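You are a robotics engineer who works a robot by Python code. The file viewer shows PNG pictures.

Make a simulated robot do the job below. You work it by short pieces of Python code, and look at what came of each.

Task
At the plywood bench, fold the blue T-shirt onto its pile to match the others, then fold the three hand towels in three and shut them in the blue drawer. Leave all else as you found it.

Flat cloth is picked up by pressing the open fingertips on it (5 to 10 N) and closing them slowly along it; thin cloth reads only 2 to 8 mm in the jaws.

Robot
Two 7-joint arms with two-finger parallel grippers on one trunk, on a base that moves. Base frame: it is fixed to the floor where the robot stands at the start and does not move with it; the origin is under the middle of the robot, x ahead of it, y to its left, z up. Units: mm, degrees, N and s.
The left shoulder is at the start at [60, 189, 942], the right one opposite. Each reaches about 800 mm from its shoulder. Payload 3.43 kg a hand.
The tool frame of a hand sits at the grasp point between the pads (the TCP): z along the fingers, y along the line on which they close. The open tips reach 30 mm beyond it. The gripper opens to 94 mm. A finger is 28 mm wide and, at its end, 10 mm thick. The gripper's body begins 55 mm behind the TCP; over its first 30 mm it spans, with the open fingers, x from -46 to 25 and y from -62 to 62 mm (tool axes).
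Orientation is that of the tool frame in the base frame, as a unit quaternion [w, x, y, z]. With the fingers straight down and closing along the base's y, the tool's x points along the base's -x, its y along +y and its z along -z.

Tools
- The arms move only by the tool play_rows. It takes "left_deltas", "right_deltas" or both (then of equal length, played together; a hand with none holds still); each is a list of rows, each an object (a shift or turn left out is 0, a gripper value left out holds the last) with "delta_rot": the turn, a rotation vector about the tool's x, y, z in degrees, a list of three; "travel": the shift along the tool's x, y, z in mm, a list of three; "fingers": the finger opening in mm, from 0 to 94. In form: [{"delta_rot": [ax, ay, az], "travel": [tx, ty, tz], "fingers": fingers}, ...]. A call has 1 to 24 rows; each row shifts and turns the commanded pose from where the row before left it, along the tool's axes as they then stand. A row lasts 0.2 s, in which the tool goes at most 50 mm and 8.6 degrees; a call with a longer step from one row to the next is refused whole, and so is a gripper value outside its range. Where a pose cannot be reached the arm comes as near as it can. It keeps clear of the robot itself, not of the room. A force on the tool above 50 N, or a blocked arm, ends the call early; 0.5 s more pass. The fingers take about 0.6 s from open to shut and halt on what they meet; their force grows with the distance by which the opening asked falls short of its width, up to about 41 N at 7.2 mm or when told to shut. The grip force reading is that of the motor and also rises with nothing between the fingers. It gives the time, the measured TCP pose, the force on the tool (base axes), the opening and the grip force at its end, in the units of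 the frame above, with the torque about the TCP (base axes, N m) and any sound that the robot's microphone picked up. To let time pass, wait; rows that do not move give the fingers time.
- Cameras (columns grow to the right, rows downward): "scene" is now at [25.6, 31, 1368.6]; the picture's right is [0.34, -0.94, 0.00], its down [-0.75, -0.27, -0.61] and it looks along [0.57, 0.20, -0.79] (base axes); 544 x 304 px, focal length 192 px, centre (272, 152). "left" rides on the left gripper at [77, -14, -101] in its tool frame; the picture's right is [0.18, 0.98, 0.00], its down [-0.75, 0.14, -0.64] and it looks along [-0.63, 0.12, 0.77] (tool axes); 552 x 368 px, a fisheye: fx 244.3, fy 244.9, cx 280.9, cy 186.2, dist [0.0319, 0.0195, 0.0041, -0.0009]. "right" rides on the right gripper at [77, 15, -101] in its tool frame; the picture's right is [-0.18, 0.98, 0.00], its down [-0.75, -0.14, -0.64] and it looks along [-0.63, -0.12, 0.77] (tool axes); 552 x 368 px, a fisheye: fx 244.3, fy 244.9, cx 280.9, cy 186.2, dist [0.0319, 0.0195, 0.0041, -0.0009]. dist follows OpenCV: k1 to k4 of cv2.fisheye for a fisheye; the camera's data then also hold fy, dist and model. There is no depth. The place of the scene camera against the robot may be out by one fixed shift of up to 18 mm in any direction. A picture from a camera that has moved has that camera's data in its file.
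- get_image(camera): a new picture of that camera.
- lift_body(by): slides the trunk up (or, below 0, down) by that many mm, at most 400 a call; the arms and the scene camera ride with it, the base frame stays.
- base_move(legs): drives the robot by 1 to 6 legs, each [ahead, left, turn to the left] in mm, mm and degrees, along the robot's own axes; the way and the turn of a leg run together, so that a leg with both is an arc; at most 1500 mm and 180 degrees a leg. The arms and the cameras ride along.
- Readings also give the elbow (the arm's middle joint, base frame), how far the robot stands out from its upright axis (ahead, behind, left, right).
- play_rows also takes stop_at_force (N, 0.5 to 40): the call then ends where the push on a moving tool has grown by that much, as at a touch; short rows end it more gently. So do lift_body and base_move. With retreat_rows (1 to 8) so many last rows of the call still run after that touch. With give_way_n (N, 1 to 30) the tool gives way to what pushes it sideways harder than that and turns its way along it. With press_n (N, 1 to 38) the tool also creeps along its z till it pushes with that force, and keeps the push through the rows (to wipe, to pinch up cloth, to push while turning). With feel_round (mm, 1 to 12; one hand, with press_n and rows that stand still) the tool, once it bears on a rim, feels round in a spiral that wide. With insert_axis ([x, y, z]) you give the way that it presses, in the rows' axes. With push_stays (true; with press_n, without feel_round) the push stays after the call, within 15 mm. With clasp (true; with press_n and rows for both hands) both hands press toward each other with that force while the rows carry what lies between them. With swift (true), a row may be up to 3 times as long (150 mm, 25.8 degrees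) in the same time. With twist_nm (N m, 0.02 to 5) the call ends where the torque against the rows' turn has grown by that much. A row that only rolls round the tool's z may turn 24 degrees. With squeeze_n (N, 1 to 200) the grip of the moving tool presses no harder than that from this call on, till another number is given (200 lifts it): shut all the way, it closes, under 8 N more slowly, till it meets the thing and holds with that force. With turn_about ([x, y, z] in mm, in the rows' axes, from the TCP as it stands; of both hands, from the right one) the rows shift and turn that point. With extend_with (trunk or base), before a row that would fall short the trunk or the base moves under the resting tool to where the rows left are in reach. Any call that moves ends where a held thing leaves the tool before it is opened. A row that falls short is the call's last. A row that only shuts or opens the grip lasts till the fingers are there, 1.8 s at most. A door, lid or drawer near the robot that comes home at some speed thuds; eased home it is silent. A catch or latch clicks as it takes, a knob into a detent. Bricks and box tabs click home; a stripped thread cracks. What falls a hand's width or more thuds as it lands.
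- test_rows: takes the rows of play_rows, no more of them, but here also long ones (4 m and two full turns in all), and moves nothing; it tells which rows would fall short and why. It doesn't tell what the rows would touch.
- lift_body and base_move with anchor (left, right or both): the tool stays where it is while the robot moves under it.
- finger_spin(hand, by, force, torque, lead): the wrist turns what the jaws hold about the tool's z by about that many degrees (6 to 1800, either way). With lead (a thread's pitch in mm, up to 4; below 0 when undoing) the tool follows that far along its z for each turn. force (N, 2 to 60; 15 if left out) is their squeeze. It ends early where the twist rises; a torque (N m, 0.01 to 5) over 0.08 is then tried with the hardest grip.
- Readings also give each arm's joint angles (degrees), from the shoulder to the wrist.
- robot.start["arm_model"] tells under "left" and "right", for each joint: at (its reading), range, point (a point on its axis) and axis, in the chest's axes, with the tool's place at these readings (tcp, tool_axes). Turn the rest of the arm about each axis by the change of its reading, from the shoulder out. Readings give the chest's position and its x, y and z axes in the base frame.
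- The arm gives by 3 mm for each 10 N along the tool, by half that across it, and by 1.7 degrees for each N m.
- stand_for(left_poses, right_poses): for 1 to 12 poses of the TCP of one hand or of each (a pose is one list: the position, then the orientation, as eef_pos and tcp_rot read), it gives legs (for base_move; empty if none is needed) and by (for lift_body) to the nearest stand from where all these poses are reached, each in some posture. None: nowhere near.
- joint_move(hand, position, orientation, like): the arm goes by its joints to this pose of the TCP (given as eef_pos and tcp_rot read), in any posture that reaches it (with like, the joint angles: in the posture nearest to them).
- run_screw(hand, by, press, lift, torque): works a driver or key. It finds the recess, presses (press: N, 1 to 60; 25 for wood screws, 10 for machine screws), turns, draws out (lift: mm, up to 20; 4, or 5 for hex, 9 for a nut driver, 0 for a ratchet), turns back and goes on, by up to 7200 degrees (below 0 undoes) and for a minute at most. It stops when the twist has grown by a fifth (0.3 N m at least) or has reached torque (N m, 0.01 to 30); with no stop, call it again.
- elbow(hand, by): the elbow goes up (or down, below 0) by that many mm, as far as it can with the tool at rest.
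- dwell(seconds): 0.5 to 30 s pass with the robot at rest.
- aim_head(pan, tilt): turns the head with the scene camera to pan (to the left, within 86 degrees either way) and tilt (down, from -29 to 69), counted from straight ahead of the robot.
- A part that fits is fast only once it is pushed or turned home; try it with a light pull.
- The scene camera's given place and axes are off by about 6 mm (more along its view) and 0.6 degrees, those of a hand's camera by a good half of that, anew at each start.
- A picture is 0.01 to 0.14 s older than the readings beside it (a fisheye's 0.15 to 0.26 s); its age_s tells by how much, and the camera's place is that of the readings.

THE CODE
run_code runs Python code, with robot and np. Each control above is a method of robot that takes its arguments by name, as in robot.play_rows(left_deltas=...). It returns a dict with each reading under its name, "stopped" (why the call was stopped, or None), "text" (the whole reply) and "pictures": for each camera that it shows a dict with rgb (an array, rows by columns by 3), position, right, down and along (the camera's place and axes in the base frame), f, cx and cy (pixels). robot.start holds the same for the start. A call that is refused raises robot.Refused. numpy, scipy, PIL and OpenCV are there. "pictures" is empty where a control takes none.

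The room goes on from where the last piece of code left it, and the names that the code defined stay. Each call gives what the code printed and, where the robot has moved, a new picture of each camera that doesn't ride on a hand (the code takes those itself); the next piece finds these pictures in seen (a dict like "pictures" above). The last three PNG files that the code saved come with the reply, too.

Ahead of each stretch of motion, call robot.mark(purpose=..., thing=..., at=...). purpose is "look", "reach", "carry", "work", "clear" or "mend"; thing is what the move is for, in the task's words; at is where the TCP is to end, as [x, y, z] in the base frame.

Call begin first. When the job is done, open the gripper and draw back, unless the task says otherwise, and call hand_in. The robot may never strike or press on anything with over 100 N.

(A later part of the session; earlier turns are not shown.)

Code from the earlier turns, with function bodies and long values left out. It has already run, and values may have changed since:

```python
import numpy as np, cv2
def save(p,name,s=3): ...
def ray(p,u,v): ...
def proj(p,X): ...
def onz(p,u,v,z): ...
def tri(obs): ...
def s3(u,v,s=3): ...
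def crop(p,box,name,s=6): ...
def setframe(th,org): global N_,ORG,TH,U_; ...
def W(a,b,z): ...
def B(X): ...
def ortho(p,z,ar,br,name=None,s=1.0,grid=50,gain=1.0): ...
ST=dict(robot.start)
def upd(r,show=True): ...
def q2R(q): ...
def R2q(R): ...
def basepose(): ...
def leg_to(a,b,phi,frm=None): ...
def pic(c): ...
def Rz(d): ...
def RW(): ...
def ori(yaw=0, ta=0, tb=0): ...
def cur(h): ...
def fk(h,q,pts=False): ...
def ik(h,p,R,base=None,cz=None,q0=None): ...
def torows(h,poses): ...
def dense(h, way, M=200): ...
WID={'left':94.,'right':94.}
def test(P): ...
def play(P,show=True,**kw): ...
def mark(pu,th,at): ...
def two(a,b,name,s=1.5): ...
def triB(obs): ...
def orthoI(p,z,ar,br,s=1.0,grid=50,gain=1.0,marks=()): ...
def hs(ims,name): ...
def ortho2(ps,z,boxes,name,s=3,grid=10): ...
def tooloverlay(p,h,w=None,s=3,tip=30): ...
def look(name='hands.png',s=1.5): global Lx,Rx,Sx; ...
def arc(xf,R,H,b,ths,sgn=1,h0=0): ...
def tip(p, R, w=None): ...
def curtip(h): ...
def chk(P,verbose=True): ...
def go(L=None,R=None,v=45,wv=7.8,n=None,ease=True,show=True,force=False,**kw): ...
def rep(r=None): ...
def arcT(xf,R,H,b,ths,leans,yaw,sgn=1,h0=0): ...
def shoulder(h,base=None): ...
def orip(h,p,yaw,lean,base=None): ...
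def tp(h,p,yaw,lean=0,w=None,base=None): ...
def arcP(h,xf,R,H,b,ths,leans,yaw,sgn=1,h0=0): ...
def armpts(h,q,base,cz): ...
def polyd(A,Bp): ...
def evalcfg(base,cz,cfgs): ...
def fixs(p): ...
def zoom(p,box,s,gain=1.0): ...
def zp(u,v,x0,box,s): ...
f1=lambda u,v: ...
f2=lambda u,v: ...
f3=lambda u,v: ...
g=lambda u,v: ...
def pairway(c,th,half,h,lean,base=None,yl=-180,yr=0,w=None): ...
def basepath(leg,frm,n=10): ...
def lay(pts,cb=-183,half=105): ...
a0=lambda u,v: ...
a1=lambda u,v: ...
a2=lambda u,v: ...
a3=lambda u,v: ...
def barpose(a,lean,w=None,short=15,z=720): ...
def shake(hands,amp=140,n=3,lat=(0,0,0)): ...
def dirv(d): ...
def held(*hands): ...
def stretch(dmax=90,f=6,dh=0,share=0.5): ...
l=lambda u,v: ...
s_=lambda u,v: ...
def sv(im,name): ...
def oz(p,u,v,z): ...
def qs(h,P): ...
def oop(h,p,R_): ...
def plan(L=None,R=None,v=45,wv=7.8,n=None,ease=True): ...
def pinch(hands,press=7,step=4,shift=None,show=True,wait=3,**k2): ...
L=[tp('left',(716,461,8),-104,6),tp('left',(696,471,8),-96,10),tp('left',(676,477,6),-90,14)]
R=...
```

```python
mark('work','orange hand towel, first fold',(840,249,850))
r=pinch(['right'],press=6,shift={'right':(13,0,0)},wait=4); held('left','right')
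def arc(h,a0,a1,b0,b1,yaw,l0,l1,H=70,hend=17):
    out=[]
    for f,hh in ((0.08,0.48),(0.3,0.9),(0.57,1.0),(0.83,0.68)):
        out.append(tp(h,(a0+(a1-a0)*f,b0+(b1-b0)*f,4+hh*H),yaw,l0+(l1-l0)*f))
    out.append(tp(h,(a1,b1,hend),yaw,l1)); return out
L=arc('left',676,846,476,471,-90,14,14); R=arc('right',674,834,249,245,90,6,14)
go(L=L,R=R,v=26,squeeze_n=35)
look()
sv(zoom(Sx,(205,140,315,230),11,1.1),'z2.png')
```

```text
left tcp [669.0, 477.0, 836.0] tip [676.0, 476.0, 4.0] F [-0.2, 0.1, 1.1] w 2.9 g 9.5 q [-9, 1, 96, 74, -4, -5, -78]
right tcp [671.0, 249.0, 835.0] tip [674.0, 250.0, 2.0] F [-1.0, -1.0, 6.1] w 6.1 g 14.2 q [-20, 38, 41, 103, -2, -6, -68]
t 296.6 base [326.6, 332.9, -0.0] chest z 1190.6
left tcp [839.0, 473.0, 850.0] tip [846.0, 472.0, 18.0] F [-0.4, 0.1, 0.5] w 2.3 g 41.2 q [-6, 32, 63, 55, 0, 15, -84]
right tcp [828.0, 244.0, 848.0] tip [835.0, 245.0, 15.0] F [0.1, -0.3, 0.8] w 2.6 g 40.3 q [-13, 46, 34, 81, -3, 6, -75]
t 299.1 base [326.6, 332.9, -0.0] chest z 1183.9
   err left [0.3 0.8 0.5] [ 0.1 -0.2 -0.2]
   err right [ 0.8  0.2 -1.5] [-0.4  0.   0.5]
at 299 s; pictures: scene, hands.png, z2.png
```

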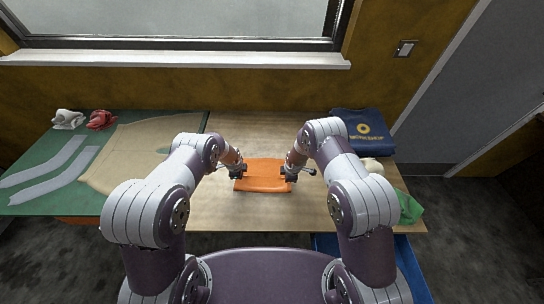

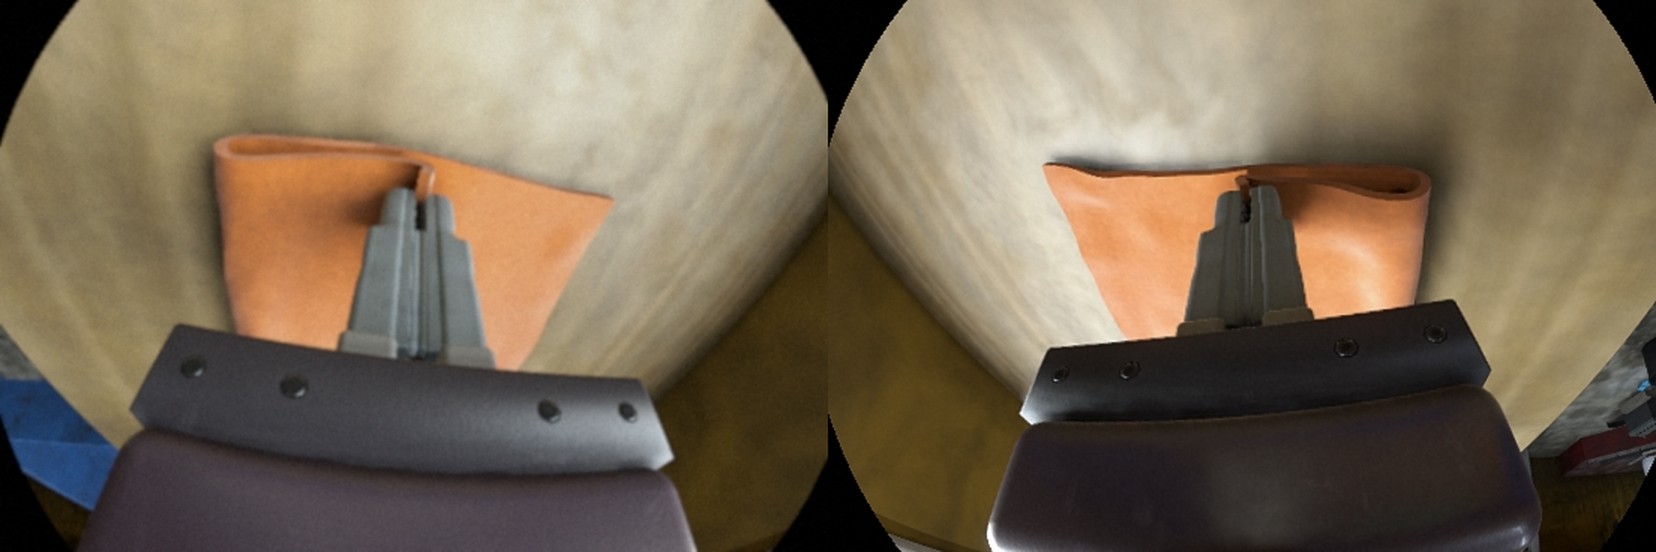

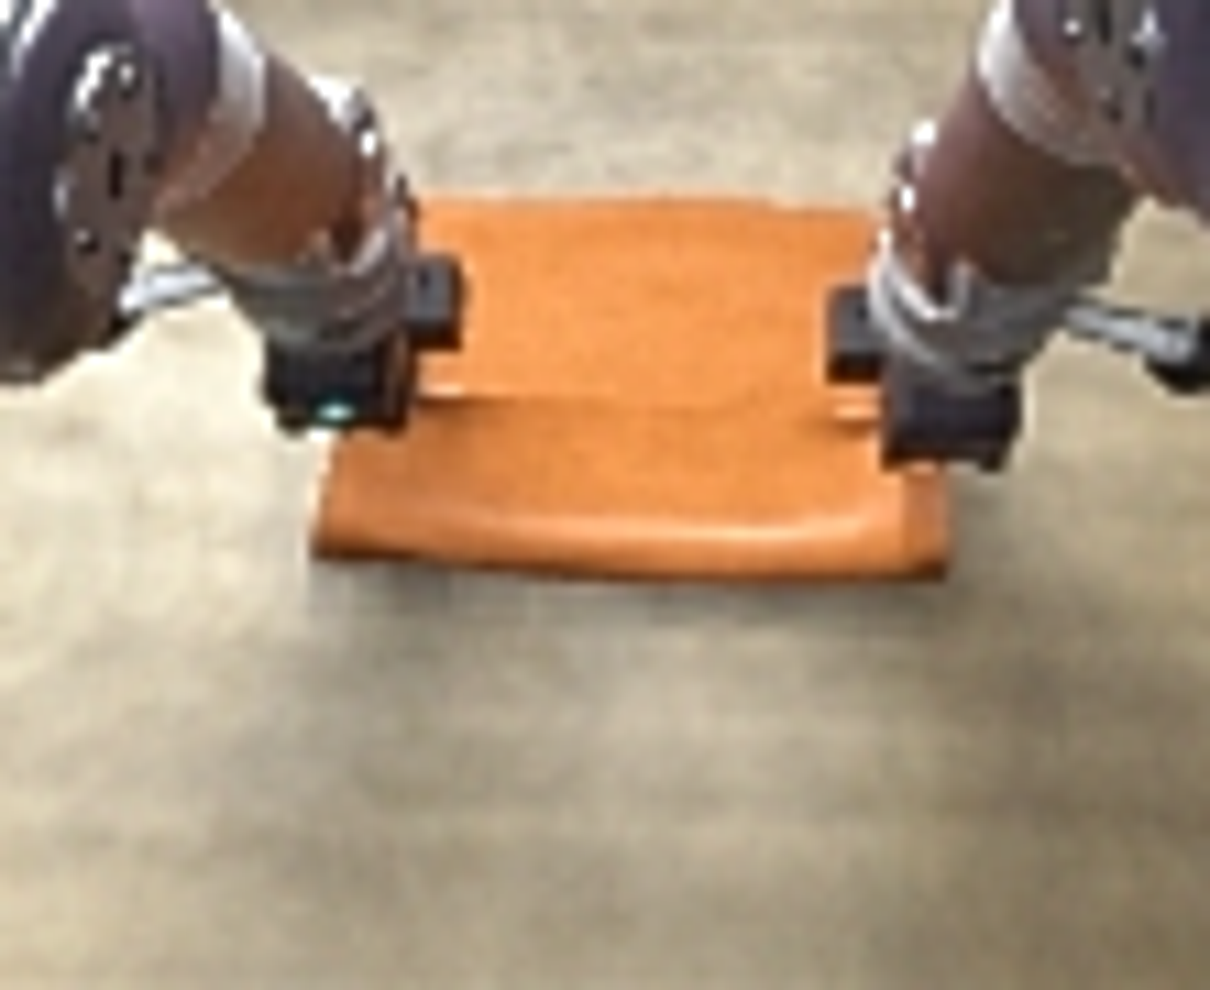

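```python
look()
hs([orthoI(Lx,804,(720,1000),(400,540),3,grid=20),orthoI(Sx,804,(720,1000),(200,520),3,grid=20)[:, :],orthoI(Rx,804,(720,1000),(190,330),3,grid=20)],'o.png')
```

```text
at 299 s; pictures: hands.png, o.png
```

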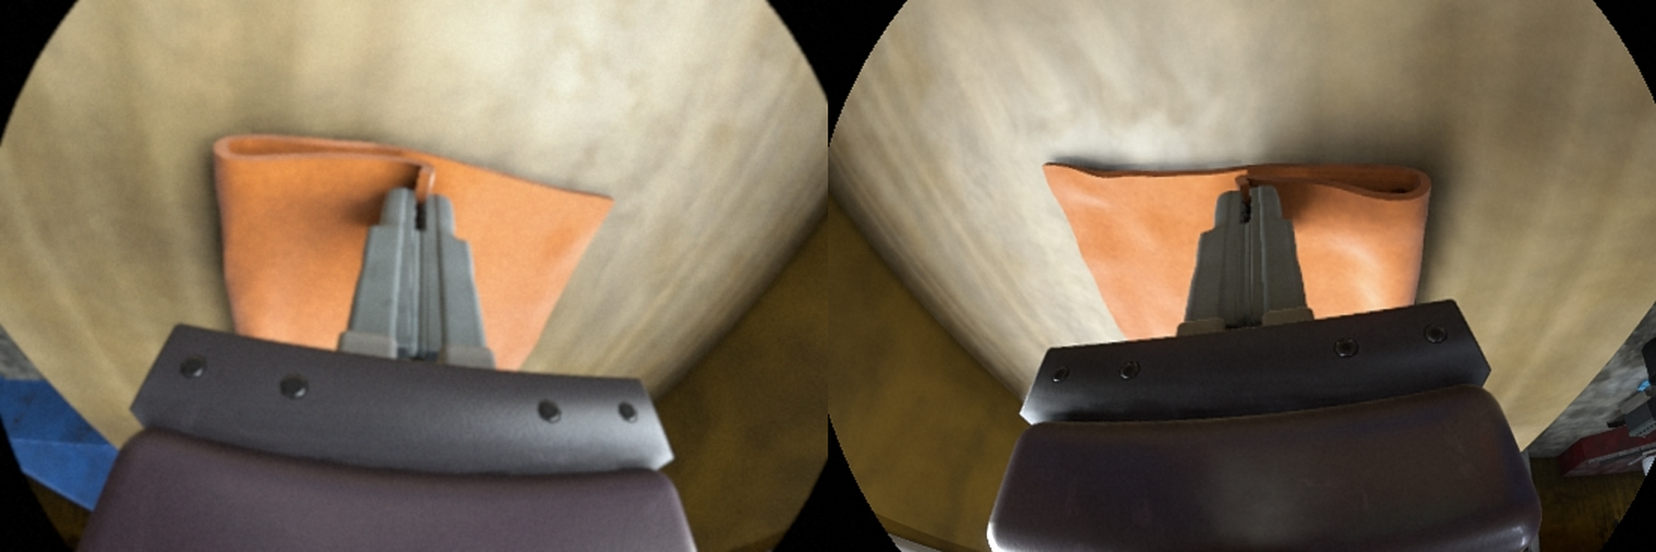

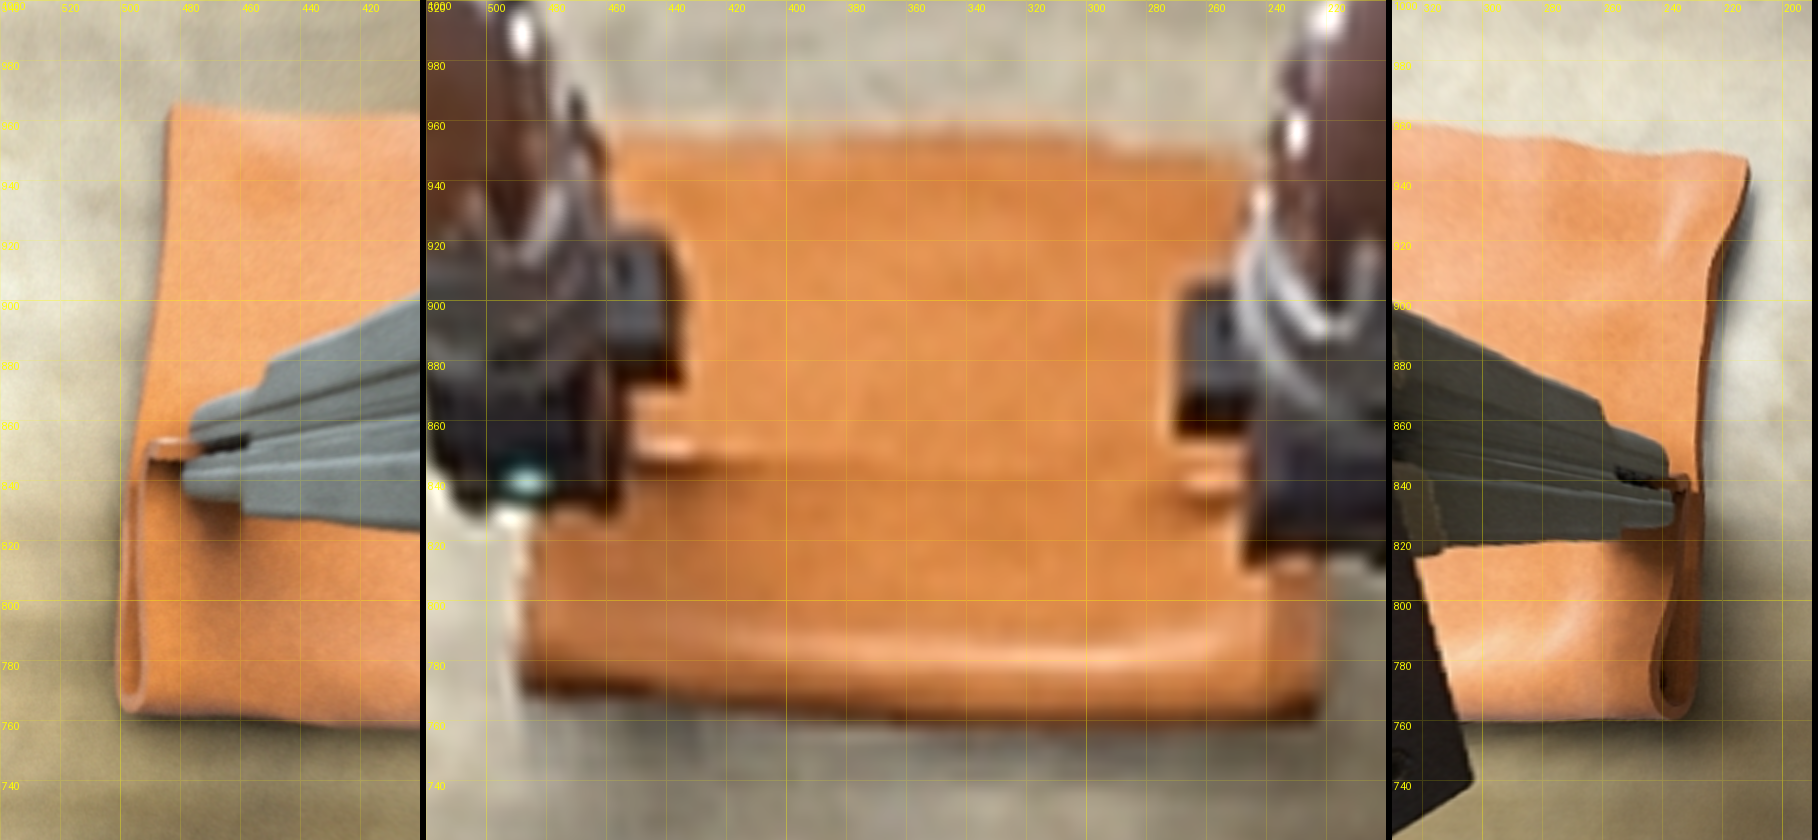

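```python
mark('clear','orange hand towel',(885,470,870))
WID['left']=WID['right']=3.
L=[tp('left',(853,472,15),-90,14,14),tp('left',(872,470,18),-90,10,28),tp('left',(886,467,42),-90,3,36)]
R=[tp('right',(842,244,14),90,14,14),tp('right',(860,241,18),90,10,28),tp('right',(872,234,42),90,3,36)]
go(L=L,R=R,v=20,wv=5,show=False,squeeze_n=200)
mark('reach','far corners of the orange hand towel',(958,466,842))
r=robot.base_move(legs=[[72,0,0]]); upd(r)
look()
hs([orthoI(Lx,802,(820,1000),(400,540),4,grid=20),orthoI(Rx,802,(820,1000),(180,320),4,grid=20)],'o.png')
```

```text
left tcp [957.0, 468.0, 875.0] tip [959.0, 467.0, 42.0] F [-0.5, 0.1, 0.5] w 34.5 g 0.0 q [-6, 46, 46, 44, 0, 41, -84]
right tcp [943.0, 233.0, 875.0] tip [945.0, 234.0, 42.0] F [0.5, 0.0, 0.5] w 34.5 g 0.0 q [-10, 54, 22, 68, 1, 32, -80]
t 302.1 base [401.9, 329.2, -0.1] chest z 1183.9
at 302 s; pictures: scene, hands.png, o.png
```

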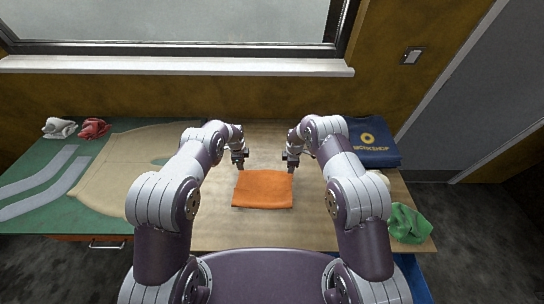

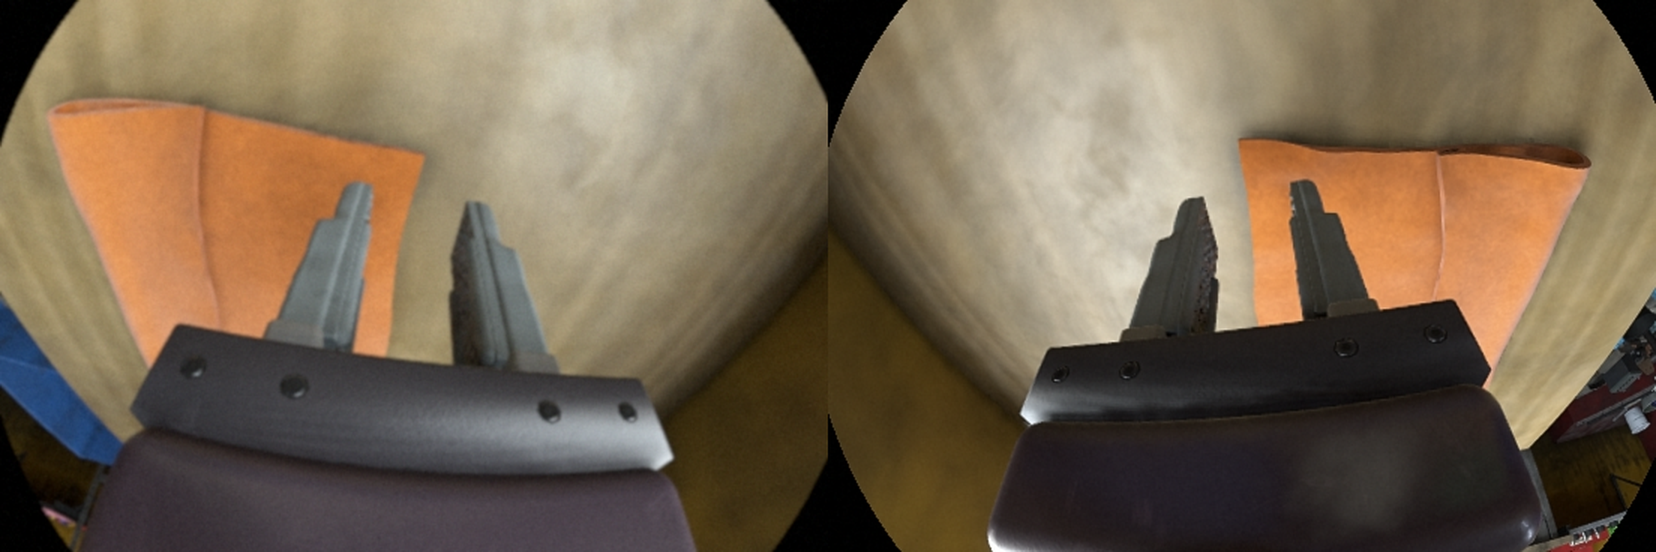

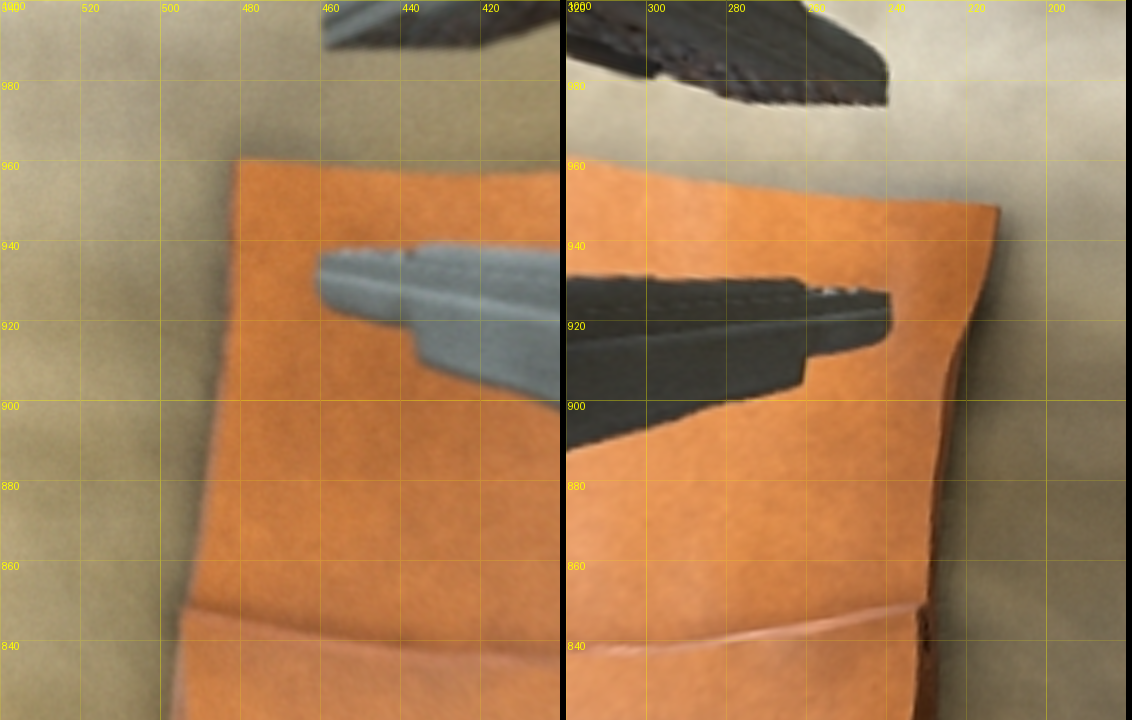

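```python
go(L=[tp('left',(956,464,9),-90,-3)],R=[tp('right',(946,230,9),90,-3)],v=25,show=False)
mark('work','orange hand towel, second fold',(768,482,855))
r=pinch(['left','right'],press=6,shift={'left':(-13,0,0),'right':(-13,0,0)}); held('left','right')
L=arc('left',943,770,464,482,-90,-3,-3,H=72,hend=24); R=arc('right',933,768,230,249,90,-3,-3,H=72,hend=24)
go(L=L,R=R,v=26)
look()
hs([orthoI(Lx,810,(720,900),(400,540),4,grid=20),orthoI(Rx,810,(720,900),(190,330),4,grid=20)],'o.png')
```

```text
left tcp [945.0, 463.0, 833.0] tip [944.0, 463.0, -0.0] F [0.9, -0.2, 5.5] w 4.9 g 7.8 q [-7, 57, 41, 39, 0, 46, -83]
right tcp [936.0, 231.0, 834.0] tip [934.0, 231.0, 1.0] F [1.8, 2.4, 5.7] w 2.6 g 41.3 q [-10, 64, 20, 61, 1, 38, -80]
t 306.0 base [401.8, 329.2, -0.1] chest z 1183.8
left tcp [771.0, 483.0, 855.0] tip [769.0, 483.0, 22.0] F [0.4, -2.1, 0.6] w 4.1 g 4.8 q [-7, 18, 69, 76, 0, 20, -84]
right tcp [768.0, 250.0, 855.0] tip [767.0, 249.0, 22.0] F [-0.4, 1.6, 0.5] w 2.6 g 41.4 q [-19, 36, 39, 96, -2, 13, -69]
t 308.5 base [401.8, 329.2, -0.1] chest z 1184.0
   err left [-0.8  0.9 -1.6] [-0.2  0.3 -0.2]
   err right [-1.2  0.2 -2. ] [-0.5  0.4 -0.1]
at 308 s; pictures: scene, hands.png, o.png
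```

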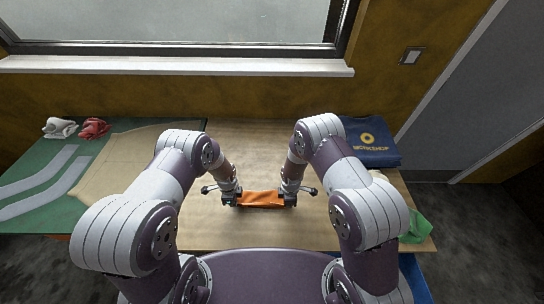

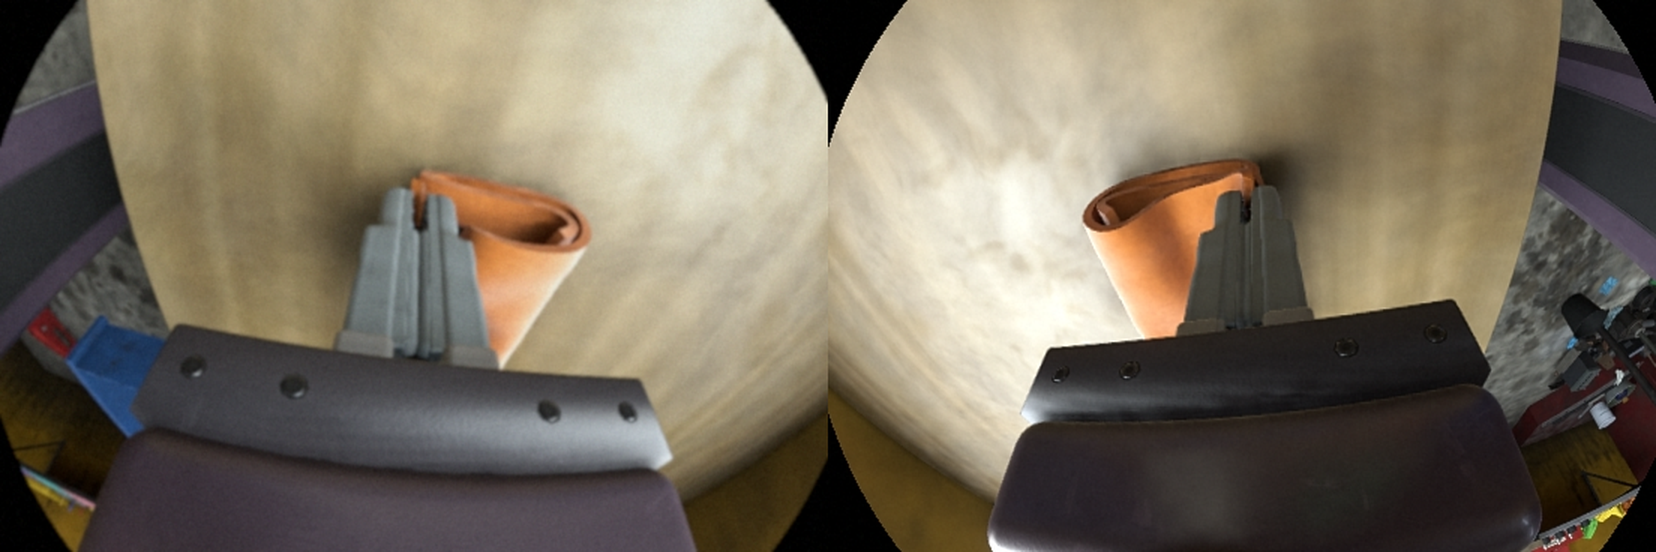

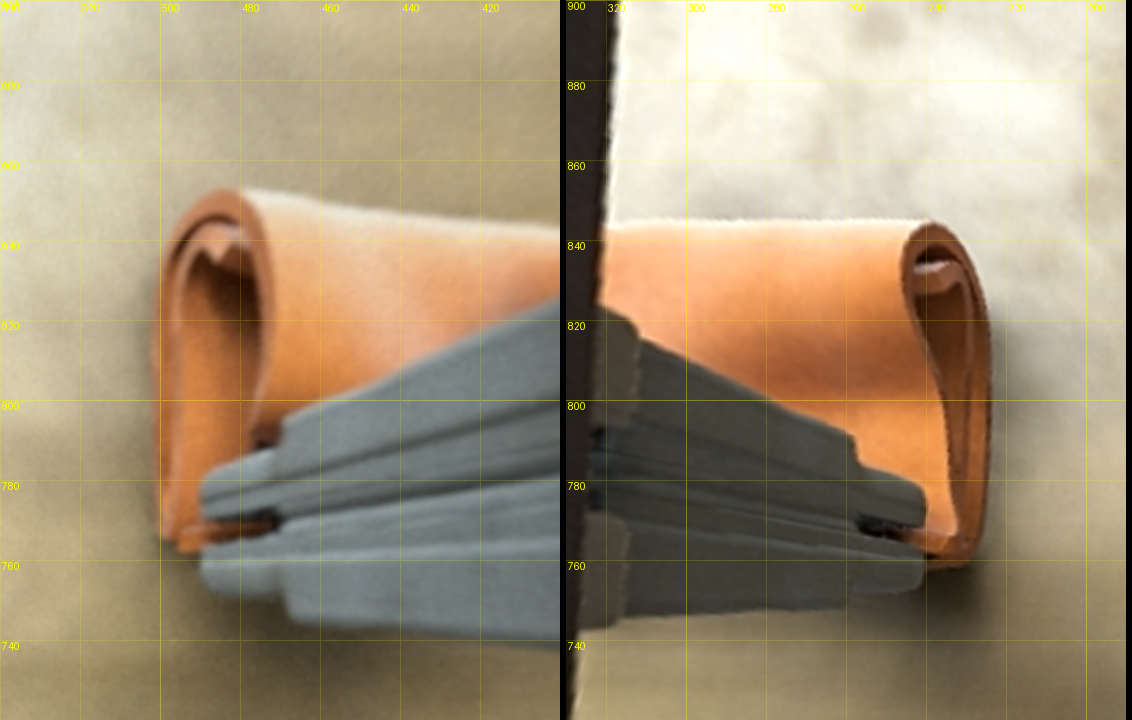

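```python
def pinch(hands,press=7,step=4,shift=None,show=True,wait=3,**k2):
    # shut in steps down to 8 mm, then all the way in one step
    n=max(int(np.ceil((WID[h]-8)/step)) for h in hands); kw={}
    for h in hands:
        p,R=cur(h); t=R.T@np.array(shift[h],float) if shift and h in shift else np.zeros(3)
        ws=np.r_[np.linspace(WID[h],8,n+1),0.]; rows=[{} for _ in range(wait)]
        for w0,w1 in zip(ws[:-1],ws[1:]):
            f=(w0-w1)/(WID[h]-4) if w1>0 else 4/(WID[h]-4)
            rows.append({'fingers':float(w1),'travel':[float(t[0]*f),float(t[1]*f),0.]})
        kw[h+'_deltas']=rows+[{'fingers':0.}]
    r=robot.play_rows(**kw,press_n=press,**k2)
    for h in hands: WID[h]=0.
    return upd(r,show)
mark('reach','folded orange hand towel',(768,478,842))
go(L=[tp('left',(785,481,19),-90,3)],R=[tp('right',(783,250,19),90,3)],v=12,show=False)
WID['left']=WID['right']=4.
go(L=[tp('left',(776,480,17),-90,8,22),tp('left',(767,478,11),-90,12,44)],R=[tp('right',(774,250,17),90,8,22),tp('right',(764,251,11),90,12,44)],n=5)
look()
hs([orthoI(Lx,808,(720,900),(400,540),4,grid=20),orthoI(Rx,808,(720,900),(190,330),4,grid=20)],'o.png')
```

```text
left tcp [760.0, 480.0, 843.0] tip [766.0, 479.0, 10.0] F [-0.5, 0.2, 0.7] w 44.1 g 0.0 q [-8, 10, 79, 84, 0, -5, -82]
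right tcp [758.0, 249.0, 843.0] tip [764.0, 251.0, 11.0] F [0.8, -0.2, 0.1] w 43.5 g 0.0 q [-20, 29, 51, 101, 0, -13, -70]
t 311.0 base [401.8, 329.2, -0.1] chest z 1180.5
   err left [-1.1  1.1 -0.5] [-0.2 -0.2 -0.1]
   err right [0.2 0.2 0.1] [ 0.1 -0.  -0.1]
at 311 s; pictures: scene, hands.png, o.png
```

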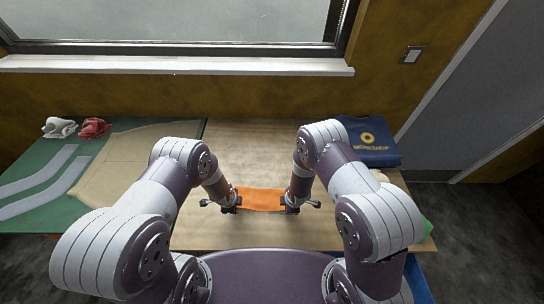

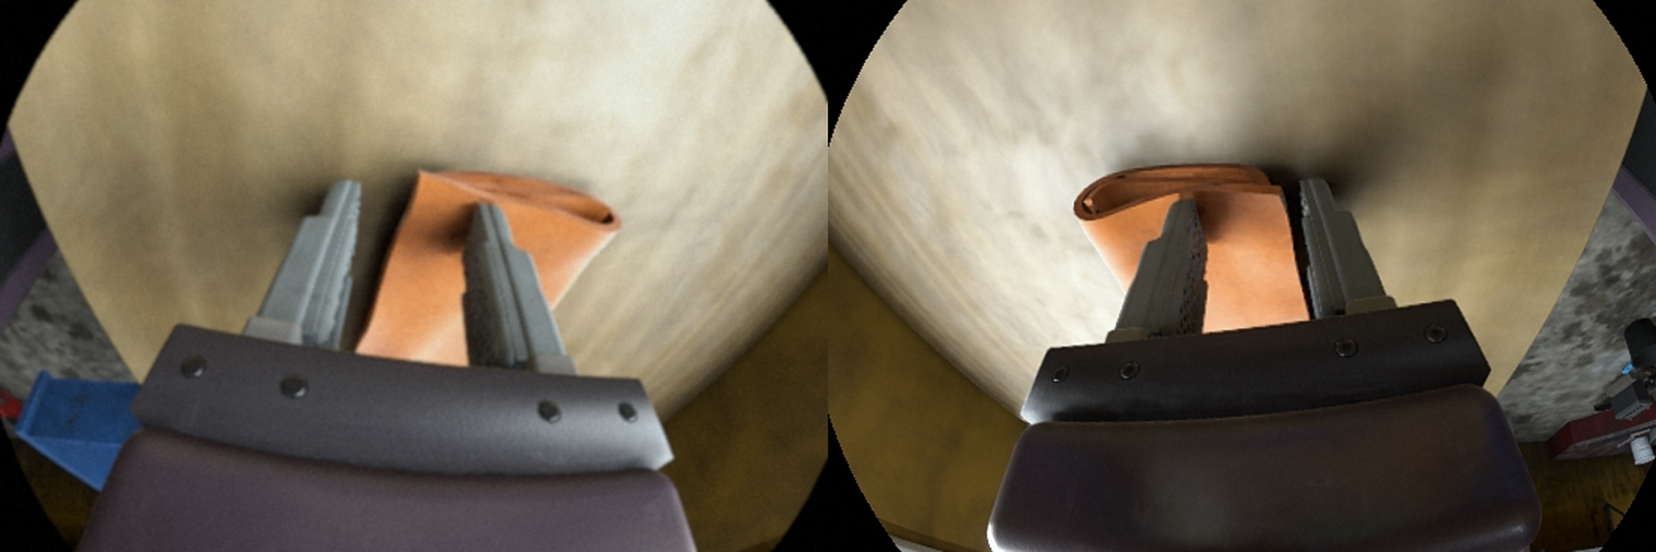

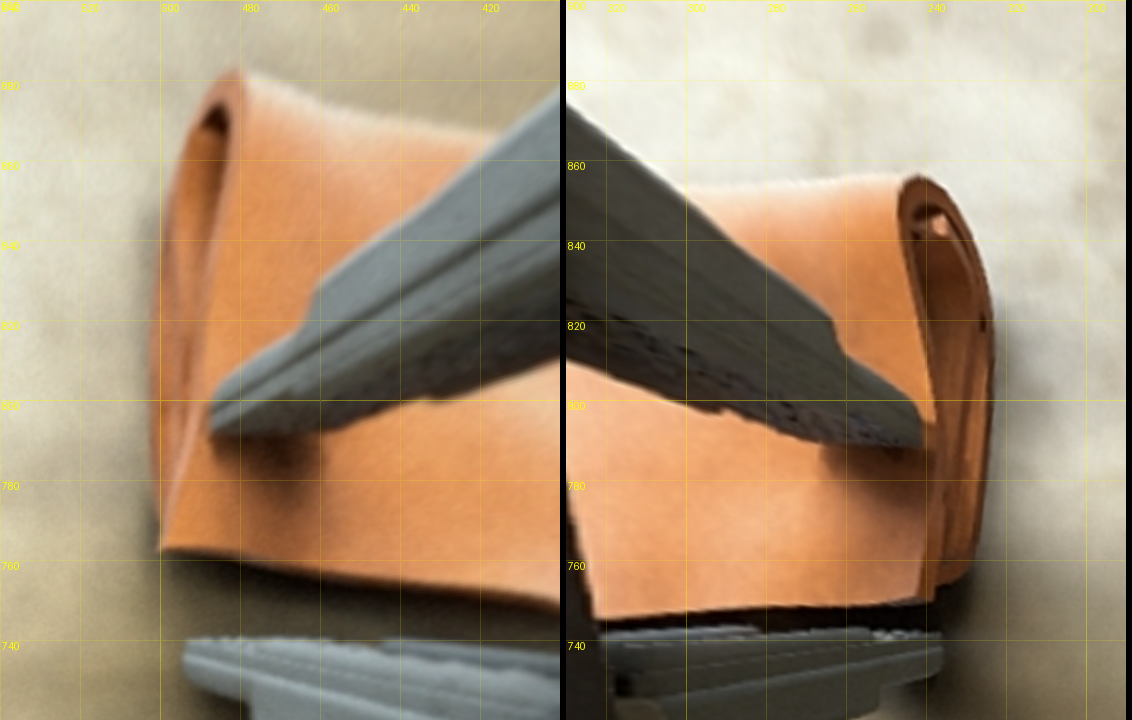

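```python
hs([zoom(Lx,(230,95,430,245),4,1.1),zoom(Rx,(150,90,350,240),4,1.3)],'z1.png')
sv(zoom(Sx,(205,165,320,230),11,1.1),'z2.png')
```

```text
at 311 s; pictures: z1.png, z2.png
```

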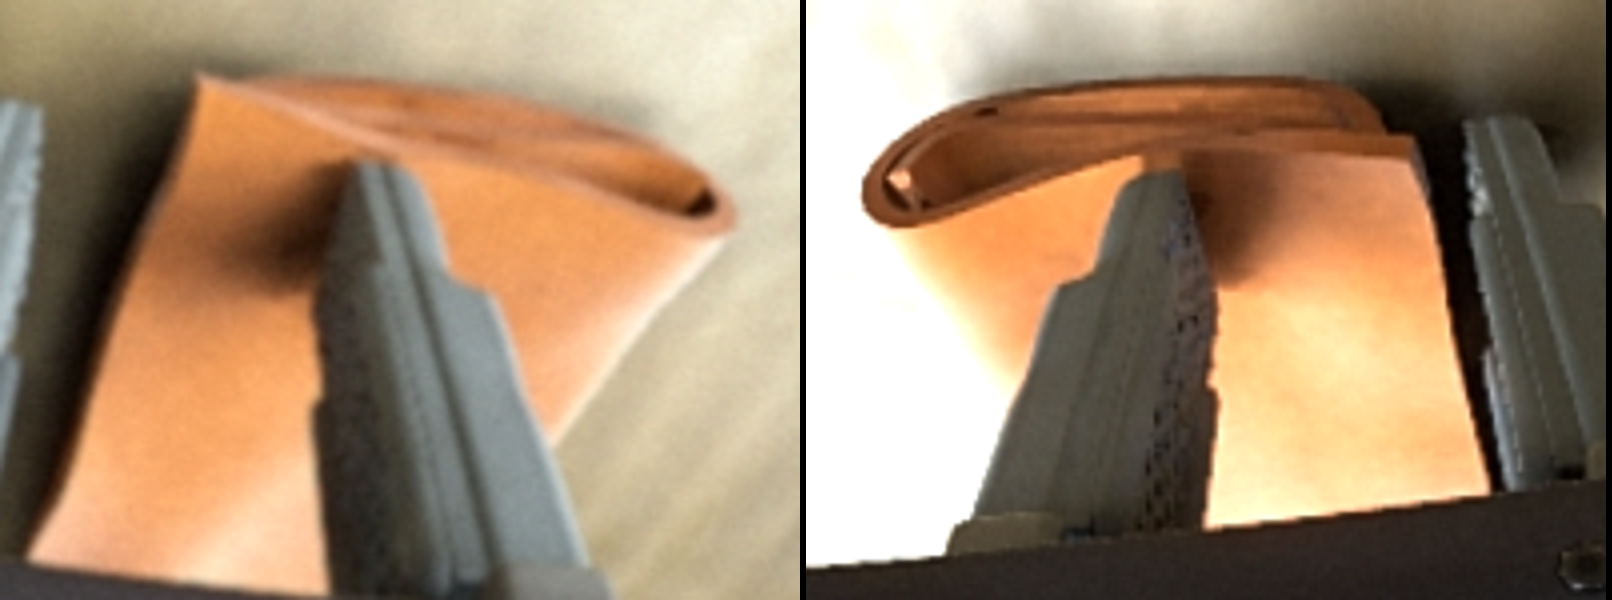

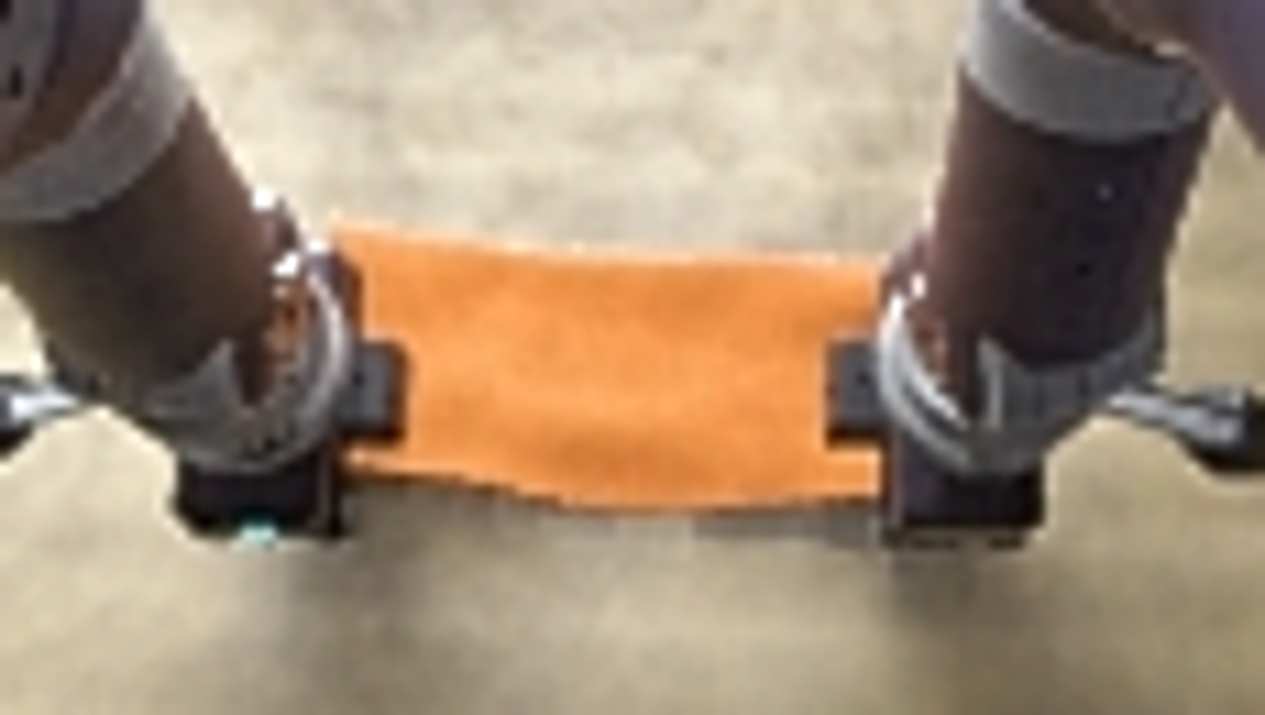

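```python
b1=(230,95); b2=(150,90)
print('L corner',oz(Lx,*zp(200,75,0,b1,4),812),'crease?',oz(Lx,*zp(240,82,0,b1,4),803),oz(Lx,*zp(300,75,0,b1,4),799),'fold',oz(Lx,*zp(738,210,0,b1,4),820))
print('R corner',oz(Rx,*zp(1412,145,806,b2,4),812),'crease',oz(Rx,*zp(1385,125,806,b2,4),804),'fold',oz(Rx,*zp(863,190,806,b2,4),820))
sv(orthoI(Sx,812,(700,900),(200,520),4,grid=20),'o.png')
sv(zoom(Lx,(265,100,345,160),14,1.3),'z1.png')
```

```text
L corner [762. 502. 812.] crease? [771. 497. 803.] [782. 498. 799.] fold [866. 493. 820.]
R corner [749. 238. 812.] crease [755. 238. 804.] fold [841. 231. 820.]
at 311 s; pictures: o.png, z1.png
```

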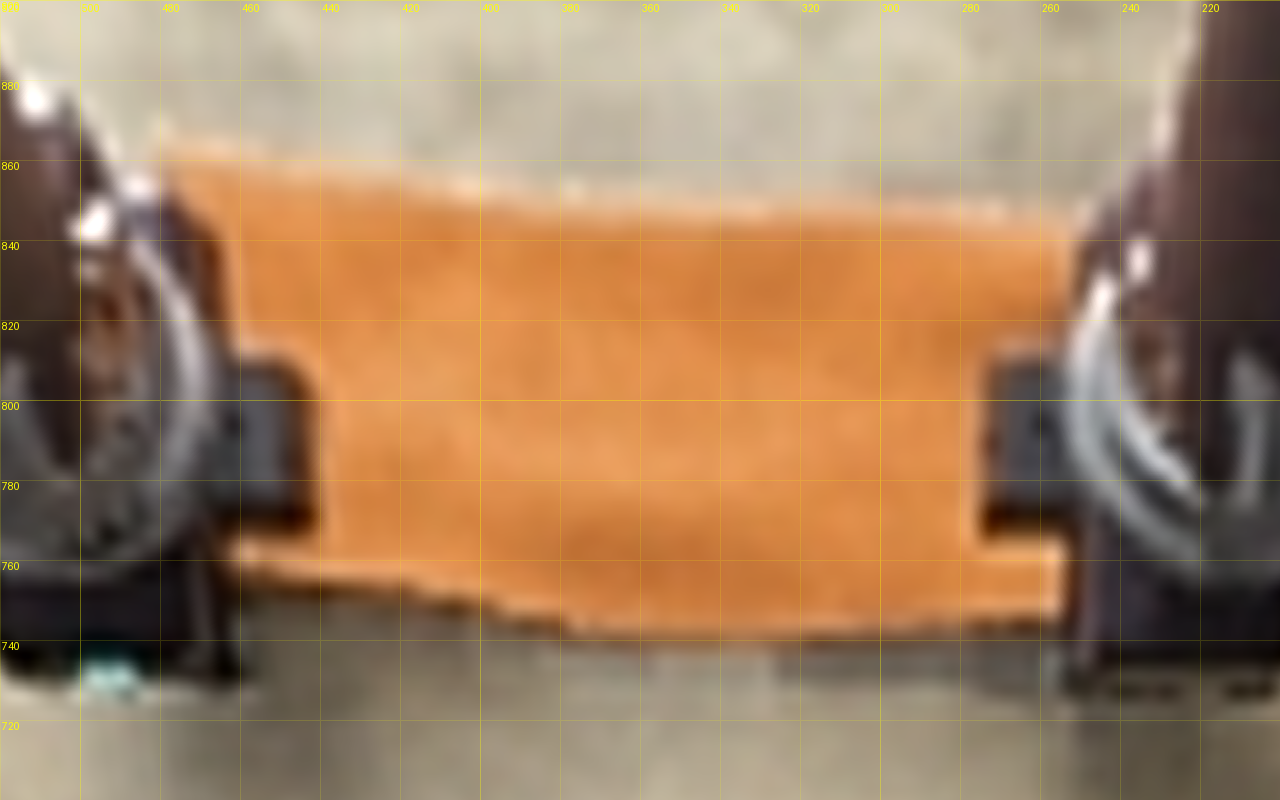

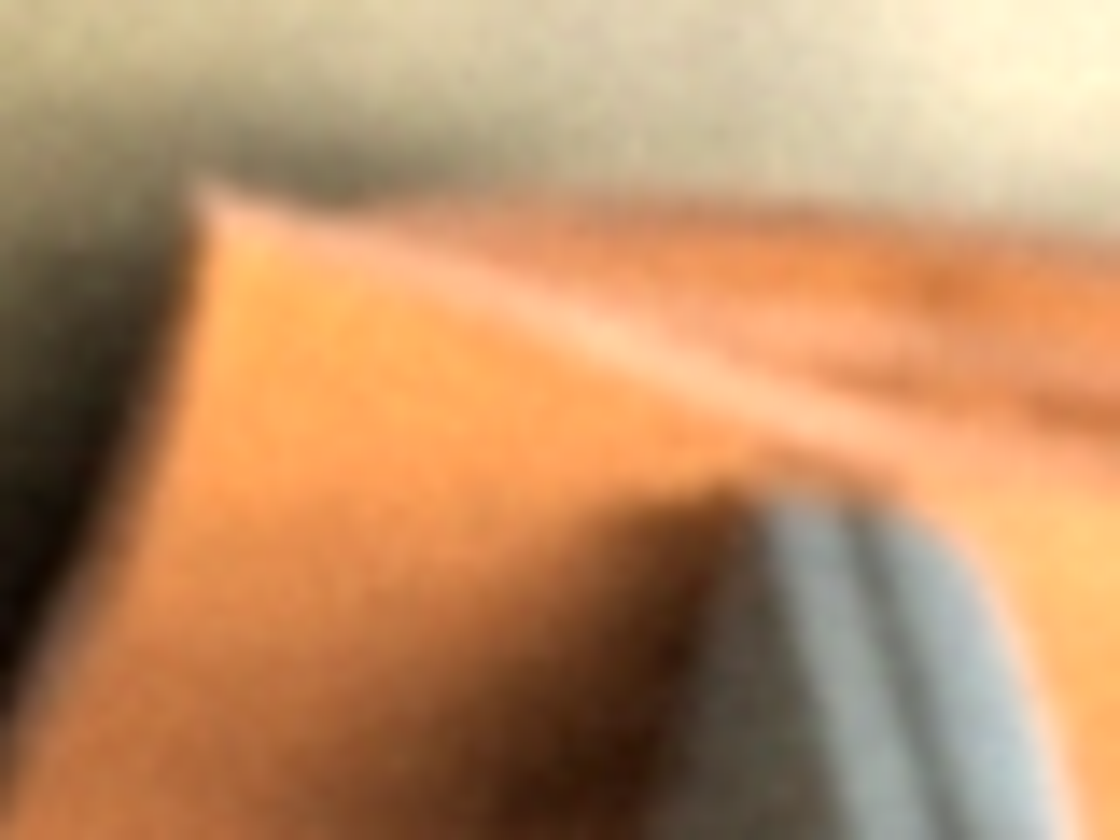

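```python
mark('carry','folded orange hand towel',(480,55,730))
r=pinch(['left','right'],press=7,shift={'left':(17,0,3.6),'right':(13,0,2.8)}); held('left','right')
look()
hs([zoom(Lx,(230,80,430,245),4,1.1),zoom(Rx,(150,75,350,240),4,1.3)],'z1.png')
```

```text
left tcp [778.0, 480.0, 837.0] tip [784.0, 479.0, 5.0] F [-2.3, -1.0, 6.8] w 8.7 g 8.3 q [-8, 15, 75, 81, 5, -3, -88]
right tcp [773.0, 249.0, 838.0] tip [779.0, 252.0, 6.0] F [-1.3, 0.1, 5.0] w 10.7 g 38.0 q [-19, 31, 49, 98, -2, -11, -69]
t 314.3 base [401.8, 329.2, -0.2] chest z 1180.7
at 314 s; pictures: scene, hands.png, z1.png
```

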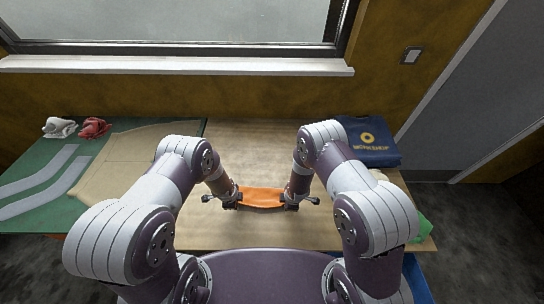

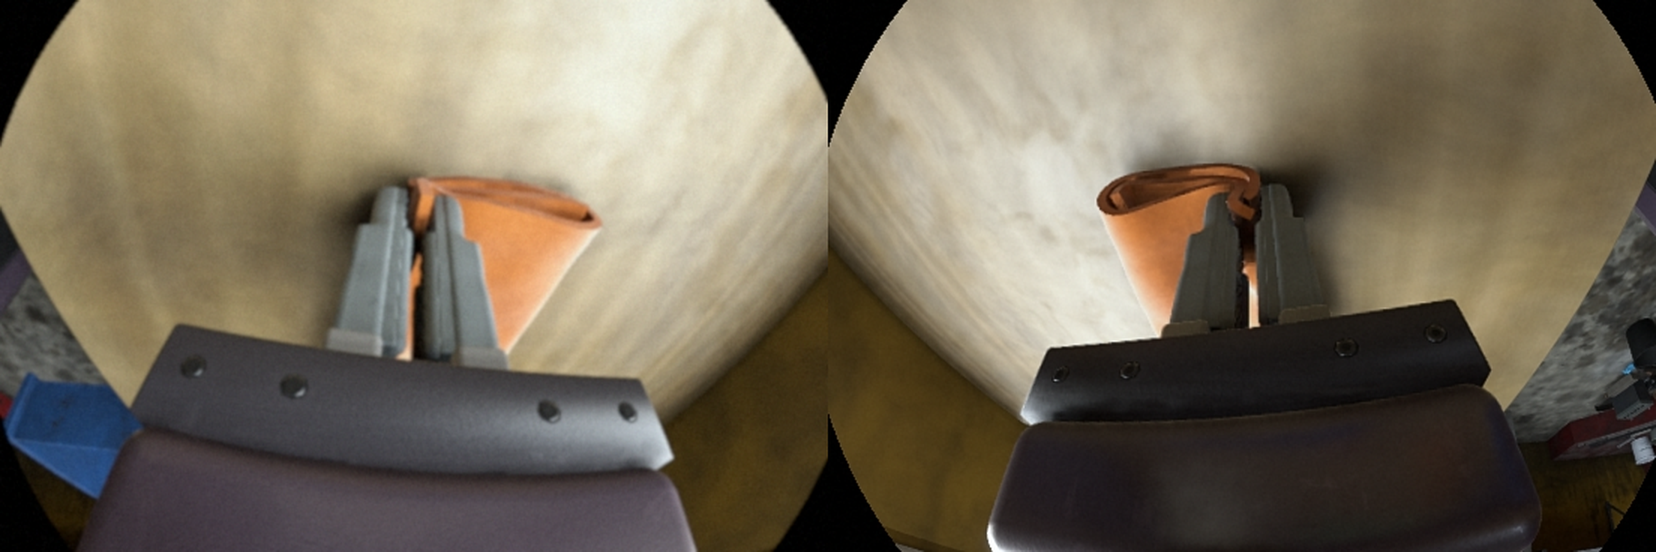

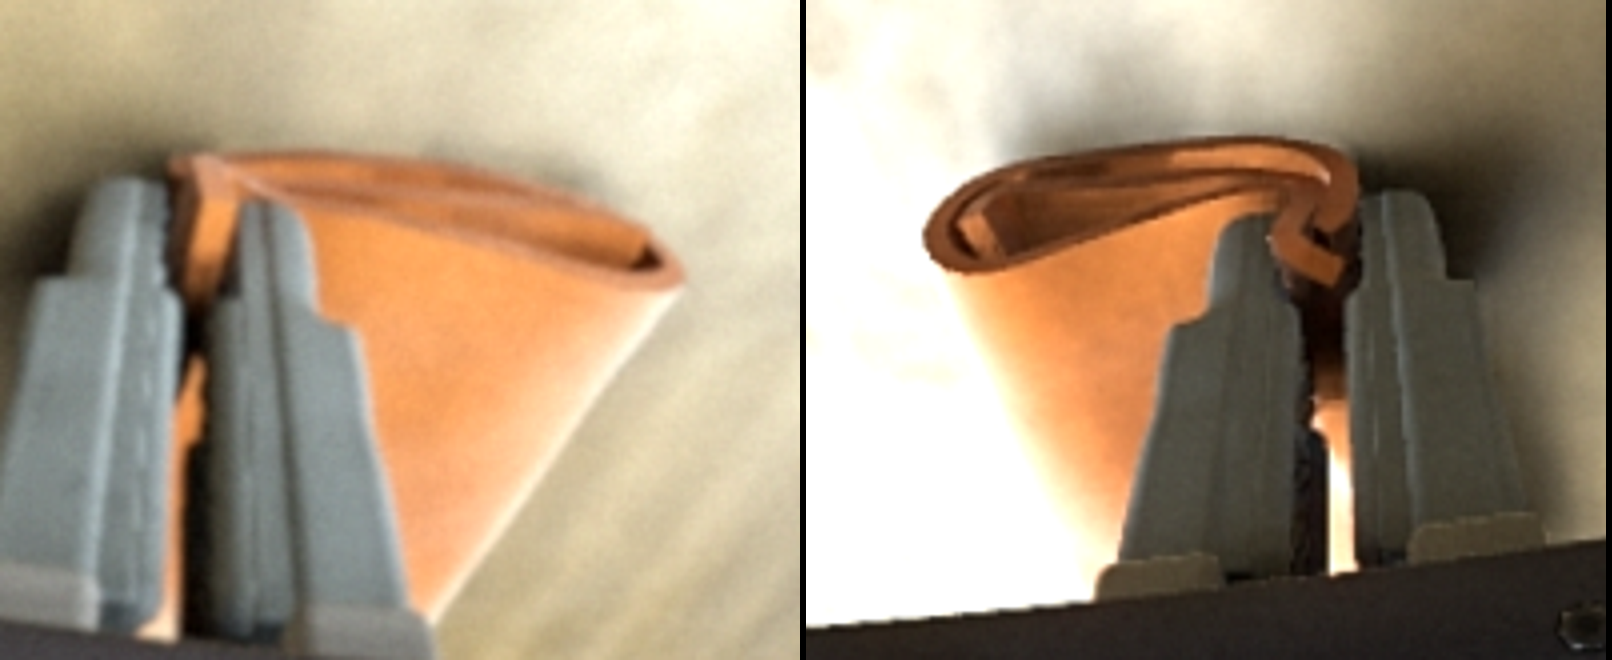

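```python
go(L=[tp('left',(784,479,6),-90,12),tp('left',(786,479,50),-90,16)],R=[tp('right',(779,252,7),90,12),tp('right',(784,251,50),90,16)],v=15,squeeze_n=35)
look()
hs([zoom(Lx,(230,60,430,245),4,1.1),zoom(Rx,(150,55,350,240),4,1.3)],'z1.png')
```

```text
left tcp [779.0, 480.0, 880.0] tip [787.0, 479.0, 48.0] F [-0.2, 0.0, 0.3] w 4.1 g 34.7 q [-8, 6, 74, 90, 3, -5, -85]
right tcp [777.0, 248.0, 879.0] tip [784.0, 251.0, 47.0] F [0.6, 0.0, -0.2] w 10.1 g 35.5 q [-18, 22, 51, 103, -2, -12, -70]
t 315.5 base [401.8, 329.2, -0.1] chest z 1182.0
   err left [ 0.9 -0.4 -2.2] [ 0.1  0.1 -0.1]
   err right [ 0.6 -0.  -3. ] [0.1 0.3 0.1]
at 315 s; pictures: scene, hands.png, z1.png
```

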